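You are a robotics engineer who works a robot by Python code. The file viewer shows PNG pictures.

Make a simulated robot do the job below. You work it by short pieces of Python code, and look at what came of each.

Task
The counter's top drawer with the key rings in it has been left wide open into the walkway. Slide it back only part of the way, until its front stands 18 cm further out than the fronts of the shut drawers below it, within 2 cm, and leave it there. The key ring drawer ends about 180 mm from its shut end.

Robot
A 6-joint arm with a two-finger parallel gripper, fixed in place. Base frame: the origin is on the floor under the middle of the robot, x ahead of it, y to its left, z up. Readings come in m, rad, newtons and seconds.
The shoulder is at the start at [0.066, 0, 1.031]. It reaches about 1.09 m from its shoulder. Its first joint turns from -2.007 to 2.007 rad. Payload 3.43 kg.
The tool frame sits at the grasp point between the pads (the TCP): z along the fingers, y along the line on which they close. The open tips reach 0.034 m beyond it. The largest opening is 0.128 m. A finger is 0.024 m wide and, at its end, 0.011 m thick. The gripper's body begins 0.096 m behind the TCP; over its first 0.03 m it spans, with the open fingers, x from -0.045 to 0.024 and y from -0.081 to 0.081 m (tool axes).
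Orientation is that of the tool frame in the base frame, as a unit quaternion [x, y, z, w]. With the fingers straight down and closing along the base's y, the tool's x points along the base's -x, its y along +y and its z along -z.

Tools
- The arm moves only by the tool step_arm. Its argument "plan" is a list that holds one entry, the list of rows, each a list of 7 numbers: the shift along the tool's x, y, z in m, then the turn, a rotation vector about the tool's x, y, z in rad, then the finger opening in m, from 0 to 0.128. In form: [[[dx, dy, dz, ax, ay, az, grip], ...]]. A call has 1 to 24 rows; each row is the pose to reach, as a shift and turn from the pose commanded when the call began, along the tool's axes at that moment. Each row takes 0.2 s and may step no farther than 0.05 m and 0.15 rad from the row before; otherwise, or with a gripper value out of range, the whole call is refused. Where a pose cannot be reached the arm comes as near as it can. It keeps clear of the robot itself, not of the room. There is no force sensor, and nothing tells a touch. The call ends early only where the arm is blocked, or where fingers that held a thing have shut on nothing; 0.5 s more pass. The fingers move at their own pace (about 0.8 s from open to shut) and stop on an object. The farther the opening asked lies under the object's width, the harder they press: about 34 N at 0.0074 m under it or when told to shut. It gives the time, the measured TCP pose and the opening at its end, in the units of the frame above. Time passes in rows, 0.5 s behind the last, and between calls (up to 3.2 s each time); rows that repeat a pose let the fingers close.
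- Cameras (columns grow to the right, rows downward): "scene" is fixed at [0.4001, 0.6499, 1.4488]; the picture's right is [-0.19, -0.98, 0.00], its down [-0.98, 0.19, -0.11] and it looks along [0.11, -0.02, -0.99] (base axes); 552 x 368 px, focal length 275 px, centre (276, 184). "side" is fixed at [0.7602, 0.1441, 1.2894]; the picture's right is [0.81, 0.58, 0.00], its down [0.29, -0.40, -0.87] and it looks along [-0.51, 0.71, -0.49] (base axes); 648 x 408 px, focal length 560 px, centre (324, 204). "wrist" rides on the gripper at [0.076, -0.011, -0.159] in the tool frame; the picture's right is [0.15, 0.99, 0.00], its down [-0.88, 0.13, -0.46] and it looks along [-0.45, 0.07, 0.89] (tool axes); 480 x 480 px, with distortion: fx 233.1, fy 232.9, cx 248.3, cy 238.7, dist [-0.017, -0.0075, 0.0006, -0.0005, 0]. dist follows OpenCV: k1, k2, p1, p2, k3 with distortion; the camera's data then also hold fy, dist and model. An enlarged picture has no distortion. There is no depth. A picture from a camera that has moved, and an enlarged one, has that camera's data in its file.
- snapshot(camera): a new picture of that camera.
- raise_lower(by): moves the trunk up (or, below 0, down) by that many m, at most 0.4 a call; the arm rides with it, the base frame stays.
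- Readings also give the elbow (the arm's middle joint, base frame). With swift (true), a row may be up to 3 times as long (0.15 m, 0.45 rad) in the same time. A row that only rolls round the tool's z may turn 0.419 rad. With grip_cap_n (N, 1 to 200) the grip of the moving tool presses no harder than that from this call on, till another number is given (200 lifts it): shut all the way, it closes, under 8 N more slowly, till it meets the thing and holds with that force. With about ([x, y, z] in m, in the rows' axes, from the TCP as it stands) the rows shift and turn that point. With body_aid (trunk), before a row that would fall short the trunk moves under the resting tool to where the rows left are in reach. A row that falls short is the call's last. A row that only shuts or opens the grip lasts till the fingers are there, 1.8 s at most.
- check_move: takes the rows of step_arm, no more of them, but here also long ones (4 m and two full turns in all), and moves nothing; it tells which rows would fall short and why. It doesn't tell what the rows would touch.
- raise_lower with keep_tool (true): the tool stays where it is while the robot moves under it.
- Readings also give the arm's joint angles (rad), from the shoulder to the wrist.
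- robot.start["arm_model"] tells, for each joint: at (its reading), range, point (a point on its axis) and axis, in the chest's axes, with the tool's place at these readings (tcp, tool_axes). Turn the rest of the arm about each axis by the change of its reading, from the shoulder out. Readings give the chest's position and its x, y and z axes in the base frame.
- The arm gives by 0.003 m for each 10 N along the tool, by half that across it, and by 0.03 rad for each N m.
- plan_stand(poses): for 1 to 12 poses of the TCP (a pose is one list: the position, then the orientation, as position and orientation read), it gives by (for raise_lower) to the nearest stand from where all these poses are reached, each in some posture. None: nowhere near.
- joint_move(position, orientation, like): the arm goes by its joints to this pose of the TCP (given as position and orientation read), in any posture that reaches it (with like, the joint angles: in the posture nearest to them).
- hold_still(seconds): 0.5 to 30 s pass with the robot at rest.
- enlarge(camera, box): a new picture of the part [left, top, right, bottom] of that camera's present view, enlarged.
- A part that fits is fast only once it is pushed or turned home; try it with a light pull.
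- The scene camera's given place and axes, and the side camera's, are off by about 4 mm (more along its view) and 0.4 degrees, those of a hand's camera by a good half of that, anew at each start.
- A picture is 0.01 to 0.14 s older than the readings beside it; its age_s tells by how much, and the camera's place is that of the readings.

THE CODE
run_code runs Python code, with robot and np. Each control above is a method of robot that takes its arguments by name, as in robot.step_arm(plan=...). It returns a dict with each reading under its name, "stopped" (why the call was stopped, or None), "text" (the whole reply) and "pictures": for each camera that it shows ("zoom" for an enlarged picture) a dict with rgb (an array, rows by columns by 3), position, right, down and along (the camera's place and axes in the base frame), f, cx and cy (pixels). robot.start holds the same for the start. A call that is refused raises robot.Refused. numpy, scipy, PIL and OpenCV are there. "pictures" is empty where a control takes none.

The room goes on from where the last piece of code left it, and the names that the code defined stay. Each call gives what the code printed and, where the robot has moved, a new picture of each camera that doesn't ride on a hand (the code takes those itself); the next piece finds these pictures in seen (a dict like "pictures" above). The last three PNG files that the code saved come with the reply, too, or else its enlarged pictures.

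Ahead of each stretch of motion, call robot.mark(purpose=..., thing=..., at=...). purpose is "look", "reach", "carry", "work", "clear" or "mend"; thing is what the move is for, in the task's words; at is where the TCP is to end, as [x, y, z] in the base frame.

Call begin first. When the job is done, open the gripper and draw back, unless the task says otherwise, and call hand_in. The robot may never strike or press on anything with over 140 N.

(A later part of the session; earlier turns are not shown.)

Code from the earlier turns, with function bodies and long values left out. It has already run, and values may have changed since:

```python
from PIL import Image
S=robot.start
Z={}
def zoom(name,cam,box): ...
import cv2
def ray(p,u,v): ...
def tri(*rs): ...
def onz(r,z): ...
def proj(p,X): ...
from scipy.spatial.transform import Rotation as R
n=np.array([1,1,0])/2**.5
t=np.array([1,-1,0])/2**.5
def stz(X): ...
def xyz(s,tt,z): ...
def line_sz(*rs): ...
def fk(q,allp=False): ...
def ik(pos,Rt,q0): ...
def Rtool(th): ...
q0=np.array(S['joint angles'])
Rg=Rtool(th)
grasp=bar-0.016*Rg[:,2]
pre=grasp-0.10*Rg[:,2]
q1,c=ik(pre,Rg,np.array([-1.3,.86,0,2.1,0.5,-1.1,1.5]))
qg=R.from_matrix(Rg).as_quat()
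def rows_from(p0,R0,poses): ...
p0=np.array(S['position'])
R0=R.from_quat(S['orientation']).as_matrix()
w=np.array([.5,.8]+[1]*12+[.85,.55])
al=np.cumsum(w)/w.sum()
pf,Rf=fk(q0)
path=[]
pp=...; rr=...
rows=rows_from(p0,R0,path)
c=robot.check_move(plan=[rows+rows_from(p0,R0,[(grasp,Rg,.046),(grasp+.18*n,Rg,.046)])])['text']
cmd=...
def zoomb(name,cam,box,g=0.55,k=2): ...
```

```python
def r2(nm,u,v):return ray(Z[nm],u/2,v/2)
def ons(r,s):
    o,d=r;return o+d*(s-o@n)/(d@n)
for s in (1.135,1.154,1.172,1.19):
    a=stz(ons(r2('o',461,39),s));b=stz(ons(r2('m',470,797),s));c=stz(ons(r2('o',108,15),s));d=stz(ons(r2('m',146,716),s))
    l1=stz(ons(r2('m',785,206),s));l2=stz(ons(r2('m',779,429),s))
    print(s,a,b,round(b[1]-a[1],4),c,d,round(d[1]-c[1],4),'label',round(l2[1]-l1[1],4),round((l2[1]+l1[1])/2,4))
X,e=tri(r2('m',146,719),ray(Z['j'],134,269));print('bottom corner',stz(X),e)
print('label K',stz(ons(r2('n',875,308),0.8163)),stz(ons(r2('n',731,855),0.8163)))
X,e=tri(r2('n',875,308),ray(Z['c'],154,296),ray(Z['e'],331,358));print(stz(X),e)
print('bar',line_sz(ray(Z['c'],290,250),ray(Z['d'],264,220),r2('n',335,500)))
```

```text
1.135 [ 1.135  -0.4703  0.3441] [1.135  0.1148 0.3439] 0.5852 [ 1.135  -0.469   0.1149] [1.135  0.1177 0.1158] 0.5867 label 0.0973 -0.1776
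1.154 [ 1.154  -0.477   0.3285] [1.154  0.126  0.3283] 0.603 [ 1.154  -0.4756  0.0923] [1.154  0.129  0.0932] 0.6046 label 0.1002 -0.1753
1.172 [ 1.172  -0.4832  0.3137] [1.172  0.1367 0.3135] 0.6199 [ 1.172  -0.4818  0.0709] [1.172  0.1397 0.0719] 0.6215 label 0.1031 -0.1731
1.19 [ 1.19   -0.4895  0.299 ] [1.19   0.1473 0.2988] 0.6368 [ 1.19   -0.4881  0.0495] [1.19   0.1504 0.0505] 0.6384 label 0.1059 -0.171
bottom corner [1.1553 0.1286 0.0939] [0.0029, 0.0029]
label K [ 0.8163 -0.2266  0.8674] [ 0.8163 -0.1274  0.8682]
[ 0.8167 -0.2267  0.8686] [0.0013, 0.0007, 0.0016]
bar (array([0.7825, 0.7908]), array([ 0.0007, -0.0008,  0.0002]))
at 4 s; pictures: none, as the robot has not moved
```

```python
bar=xyz(0.782,-0.176,0.792)
grasp=bar-0.016*Rg[:,2]
robot.mark(purpose='reach',thing='handle of the key ring drawer',at=list(map(float,grasp)))
path=[(pre+(grasp-pre)*a,Rg,0.046) for a in (0.15,0.4,0.66,0.88,1.0)]+[(grasp,Rg,0.0)]
r=robot.step_arm(plan=[rows_from(*cmd,path)]);print(r['text'],stz(np.array(r['position'])),stz(grasp))
cmd=(grasp.copy(),Rg.copy())
W2=robot.snapshot(camera='wrist')['pictures']['wrist']
Image.fromarray(W2['rgb']).resize((960,960),Image.LANCZOS).save('w2.png')
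zoom('c2','scene',[200,150,320,230])
zoom('d2','side',[310,240,430,340])
```

```text
time_s: 6.6
position: [0.4172, 0.6652, 0.7953]
orientation: [0.304, 0.734, 0.56, 0.235]
opening: 0.0108
joint angles: [-1.225, 0.929, 0.0, 1.909, 0.504, -1.035, 1.417]
elbow: [0.1856, 0.3386, 1.2486]
joints allow a turn about the tool's z of: [1.571, -4.363]
trunk travel left (down, up): [-0.546, 0.244]
chest position: [0.0663, 0.0012, 1.0307]
chest axes: [[1.0, 0.0, -0.0001], [0.0, 1.0, -0.0002], [0.0001, 0.0002, 1.0]] [ 0.7654 -0.1754  0.7953] [ 0.7665 -0.176   0.7961]
c2 (368, 552, 3) {'position': array([0.4001, 0.6499, 1.4488]), 'right': array([-0.1911, -0.9816,  0.    ]), 'down': array([-0.9755,  0.1899, -0.1109]), 'along': array([ 0.1089, -0.0212, -0.9938]), 'f': 1264.0, 'cx': 349.6, 'cy': 156.4, 'age_s': 0.032}
d2 (408, 648, 3) {'position': array([0.7602, 0.1441, 1.2894]), 'right': array([0.8111, 0.585 , 0.    ]), 'down': array([ 0.287 , -0.3979, -0.8714]), 'along': array([-0.5097,  0.7068, -0.4906]), 'f': 2286.8, 'cx': 136.3, 'cy': -146.9, 'age_s': 0.04}
at 7 s; pictures: scene, side, w2.png, c2.png, d2.png
```

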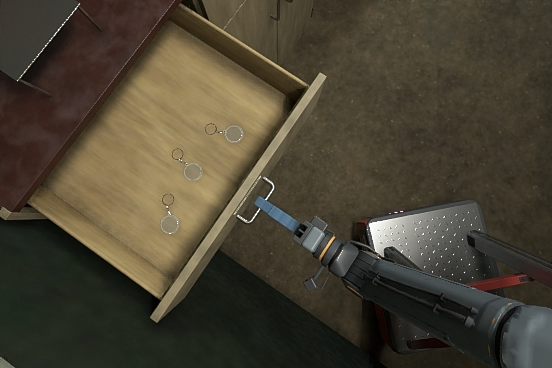

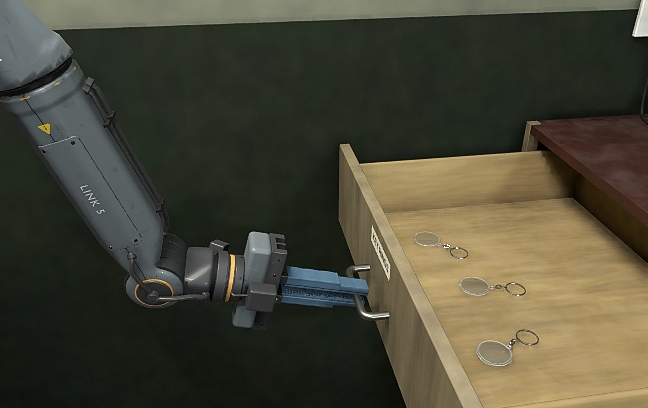

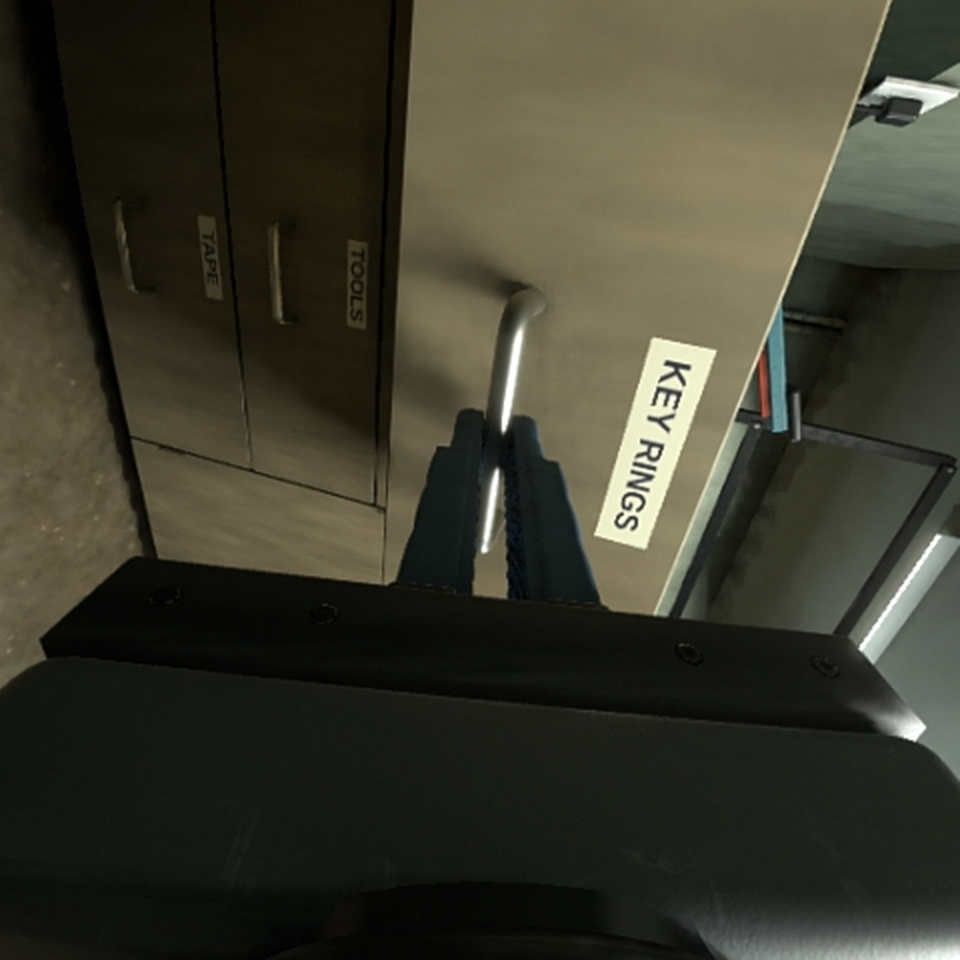

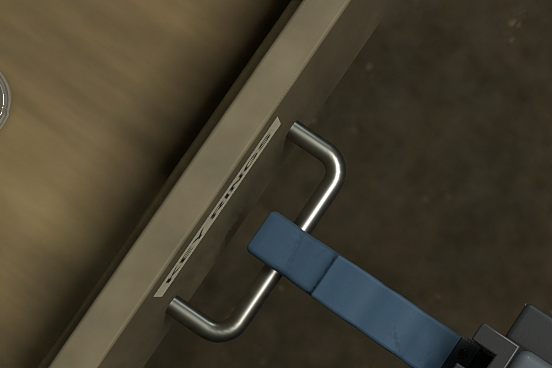

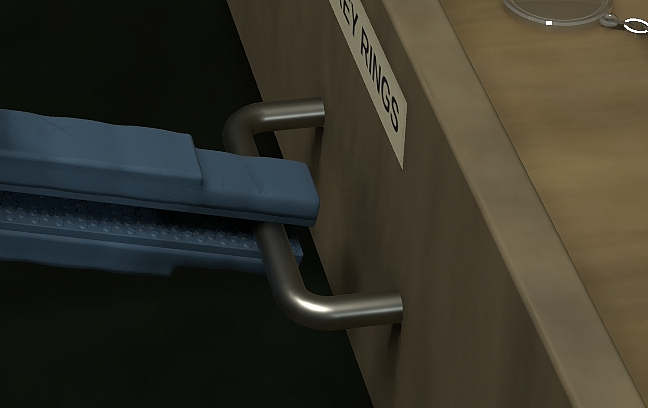

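```python
end=grasp+0.159*n
robot.mark(purpose='work',thing='key ring drawer',at=list(map(float,end)))
u=np.linspace(0,1,14)[1:];al=3*u**2-2*u**3
r=robot.step_arm(plan=[rows_from(*cmd,[(grasp+(end-grasp)*a,Rg,0.0) for a in al])]);print(r['text'],stz(np.array(r['position'])),stz(end))
cmd=(end.copy(),Rg.copy())
W3=robot.snapshot(camera='wrist')['pictures']['wrist']
Image.fromarray(W3['rgb']).resize((960,960),Image.LANCZOS).save('w3.png')
zoom('c3','scene',[60,100,240,290])
zoom('d3','side',[400,120,560,320])
```

```text
time_s: 9.5
position: [0.5286, 0.7778, 0.7954]
orientation: [0.305, 0.736, 0.558, 0.234]
opening: 0.0108
joint angles: [-1.124, 1.112, 0.0, 1.408, 0.51, -0.728, 1.267]
elbow: [0.2366, 0.3531, 1.1826]
joints allow a turn about the tool's z of: [1.745, -4.189]
trunk travel left (down, up): [-0.546, 0.244]
chest position: [0.0664, 0.0017, 1.0307]
chest axes: [[1.0, 0.0003, -0.0002], [-0.0003, 1.0, -0.0007], [0.0002, 0.0007, 1.0]] [ 0.9238 -0.1762  0.7954] [ 0.9255 -0.176   0.7961]
c3 (368, 552, 3) {'position': array([0.4001, 0.6499, 1.4488]), 'right': array([-0.1911, -0.9816,  0.    ]), 'down': array([-0.9755,  0.1899, -0.1109]), 'along': array([ 0.1089, -0.0212, -0.9938]), 'f': 532.2, 'cx': 520.0, 'cy': 162.7, 'age_s': 0.03}
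d3 (408, 648, 3) {'position': array([0.7602, 0.1441, 1.2894]), 'right': array([0.8111, 0.585 , 0.    ]), 'down': array([ 0.287 , -0.3979, -0.8714]), 'along': array([-0.5097,  0.7068, -0.4906]), 'f': 1143.4, 'cx': 5.8, 'cy': 171.4, 'age_s': 0.038}
at 10 s; pictures: scene, side, w3.png, c3.png, d3.png
```

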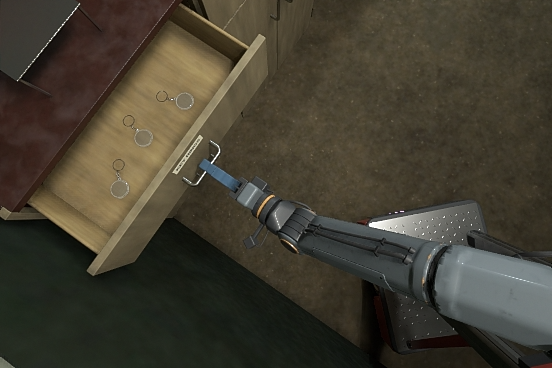

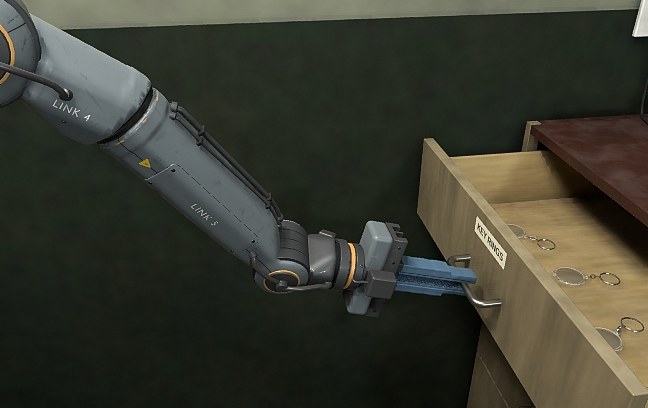

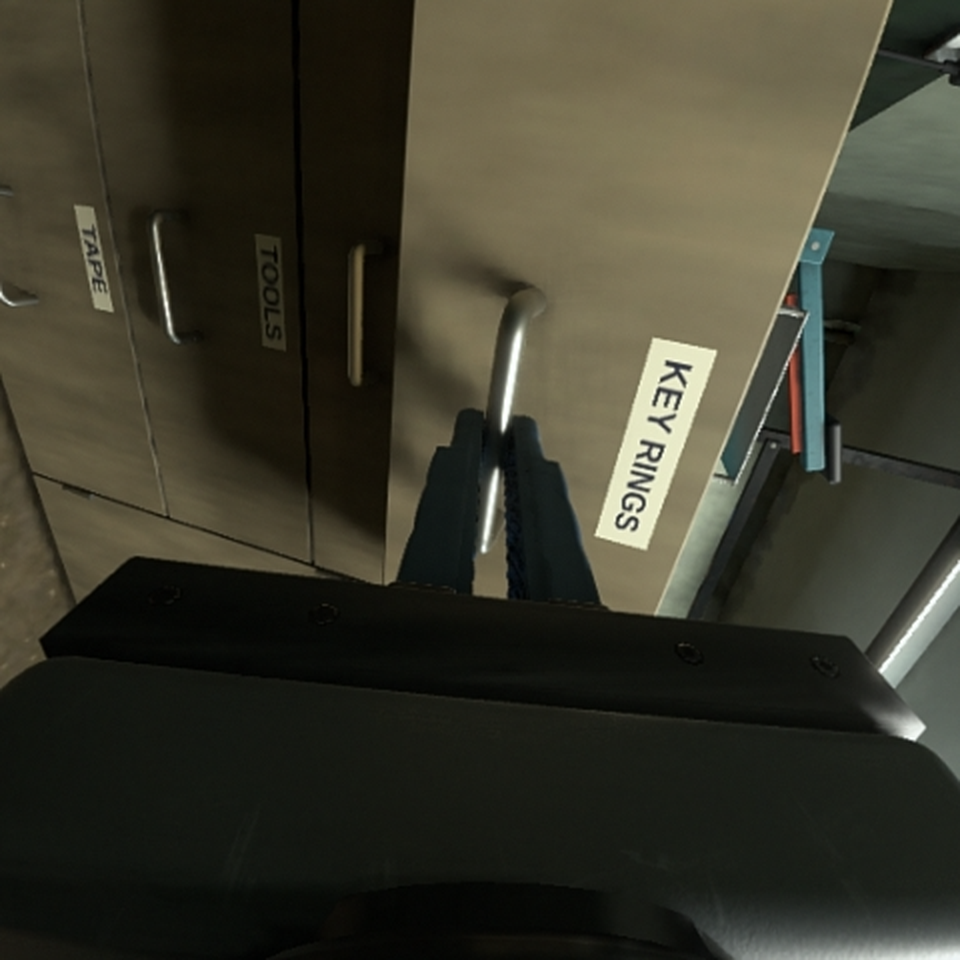

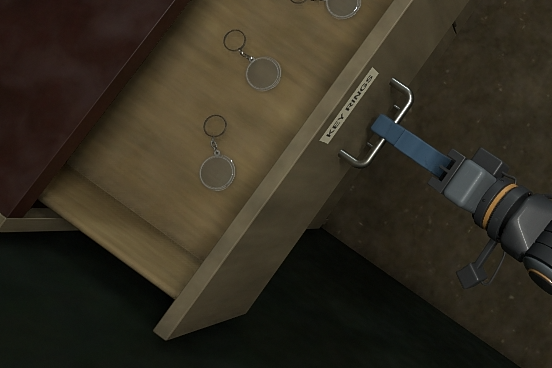

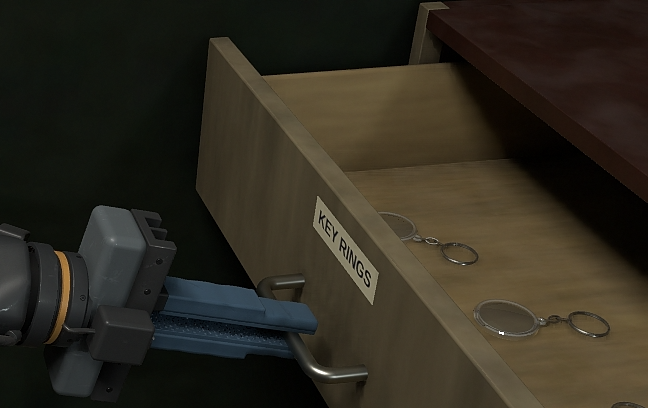

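```python
for a,b in [((166,340),(210,39)),((319,141),(317,195)),((373,67),(379,273))]:
    X,e=tri(ray(Z['c3'],*a),ray(Z['d3'],*b));print('open front',stz(X),e)
for a,b in [((785,206),(280,238)),((779,429),(286,351)),((387,138),(94,206)),((406,353),(113,313)),((476,801),(166,516)),((146,719),(35,474))]:
    X,e=tri(r2('m',*a),ray(W3,b[0]/2,b[1]/2));print('shut front',stz(X),e)
sp=seen['side']
for uv in [(480,335),(468,402)]:
    o,d=ray(sp,*uv);print('shut edge, side cam',stz(o+d*(-0.4785-o@t)/(d@t)))
```

```text
open front [ 0.9746 -0.4781  0.8884] [0.0008, 0.0008]
open front [ 0.9738 -0.2266  0.872 ] [0.0006, 0.0006]
open front [ 0.9735 -0.126   0.8724] [0.0003, 0.0003]
shut front [ 1.1571 -0.2257  0.5234] [0.0004, 0.0004]
shut front [ 1.1607 -0.1246  0.5214] [0.0008, 0.0008]
shut front [ 1.1602 -0.226   0.3062] [0.0014, 0.0014]
shut front [ 1.1573 -0.1249  0.3084] [0.0003, 0.0003]
shut front [1.1565 0.1278 0.3291] [0.0018, 0.0018]
shut front [1.1645 0.1377 0.0805] [0.0004, 0.0004]
shut edge, side cam [ 1.1545 -0.4785  0.386 ]
shut edge, side cam [ 1.1547 -0.4785  0.1631]
at 10 s; pictures: none, as the robot has not moved
```

```python
back=end-0.13*Rg[:,2]
robot.mark(purpose='clear',thing='handle of the key ring drawer',at=list(map(float,back)))
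path=[(end,Rg,0.046)]+[(end+(back-end)*a,Rg,g) for a,g in ((.1,.046),(.3,.046),(.58,.06),(.85,.075),(1,.08))]
r=robot.step_arm(plan=[rows_from(*cmd,path)]);print(r['text'],stz(np.array(r['position'])))
cmd=(back.copy(),Rg.copy())
zoom('c4','scene',[60,100,240,290])
zoom('d4','side',[400,120,560,320])
a=cv2.cvtColor(Z['d3']['rgb'],cv2.COLOR_RGB2GRAY)[190:270,305:385];b=cv2.cvtColor(Z['d4']['rgb'],cv2.COLOR_RGB2GRAY)
print('label was at (305,190), now',cv2.minMaxLoc(cv2.matchTemplate(b,a,cv2.TM_CCOEFF_NORMED))[3])
```

```text
time_s: 11.8
position: [0.4401, 0.6903, 0.8322]
orientation: [0.304, 0.734, 0.562, 0.23]
opening: 0.0798
joint angles: [-1.197, 0.881, 0.0, 1.848, 0.497, -0.935, 1.374]
elbow: [0.1955, 0.3255, 1.2682]
joints allow a turn about the tool's z of: [1.571, -4.363]
trunk travel left (down, up): [-0.546, 0.244]
chest position: [0.0663, 0.0012, 1.0307]
chest axes: [[1.0, 0.0, 0.0], [0.0, 1.0, -0.0002], [0.0, 0.0002, 1.0]] [ 0.7993 -0.1769  0.8322]
c4 (368, 552, 3) {'position': array([0.4001, 0.6499, 1.4488]), 'right': array([-0.1911, -0.9816,  0.    ]), 'down': array([-0.9755,  0.1899, -0.1109]), 'along': array([ 0.1089, -0.0212, -0.9938]), 'f': 532.2, 'cx': 520.0, 'cy': 162.7, 'age_s': 0.028}
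d4 (408, 648, 3) {'position': array([0.7602, 0.1441, 1.2894]), 'right': array([0.8111, 0.585 , 0.    ]), 'down': array([ 0.287 , -0.3979, -0.8714]), 'along': array([-0.5097,  0.7068, -0.4906]), 'f': 1143.4, 'cx': 5.8, 'cy': 171.4, 'age_s': 0.037}
label was at (305,190), now (305, 190)
at 12 s; pictures: scene, side, c4.png, d4.png
```

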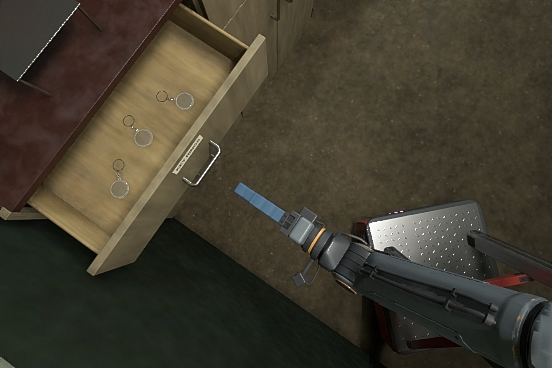

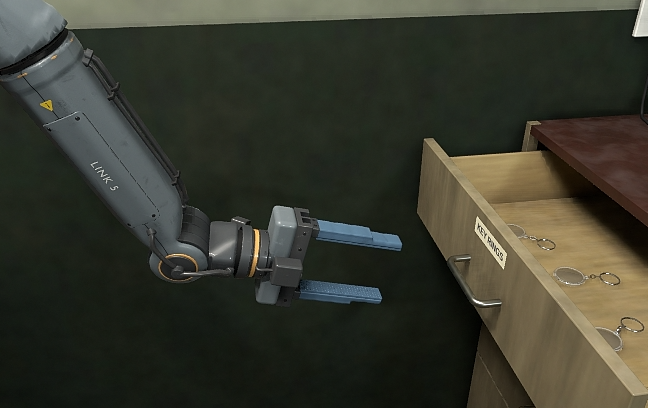

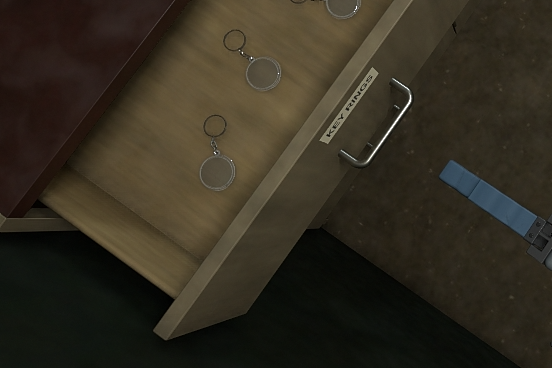

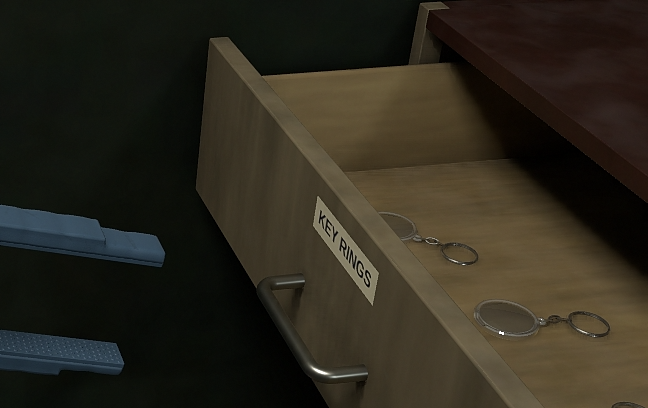

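Request:
hand_in()

```text
Handed in.
```

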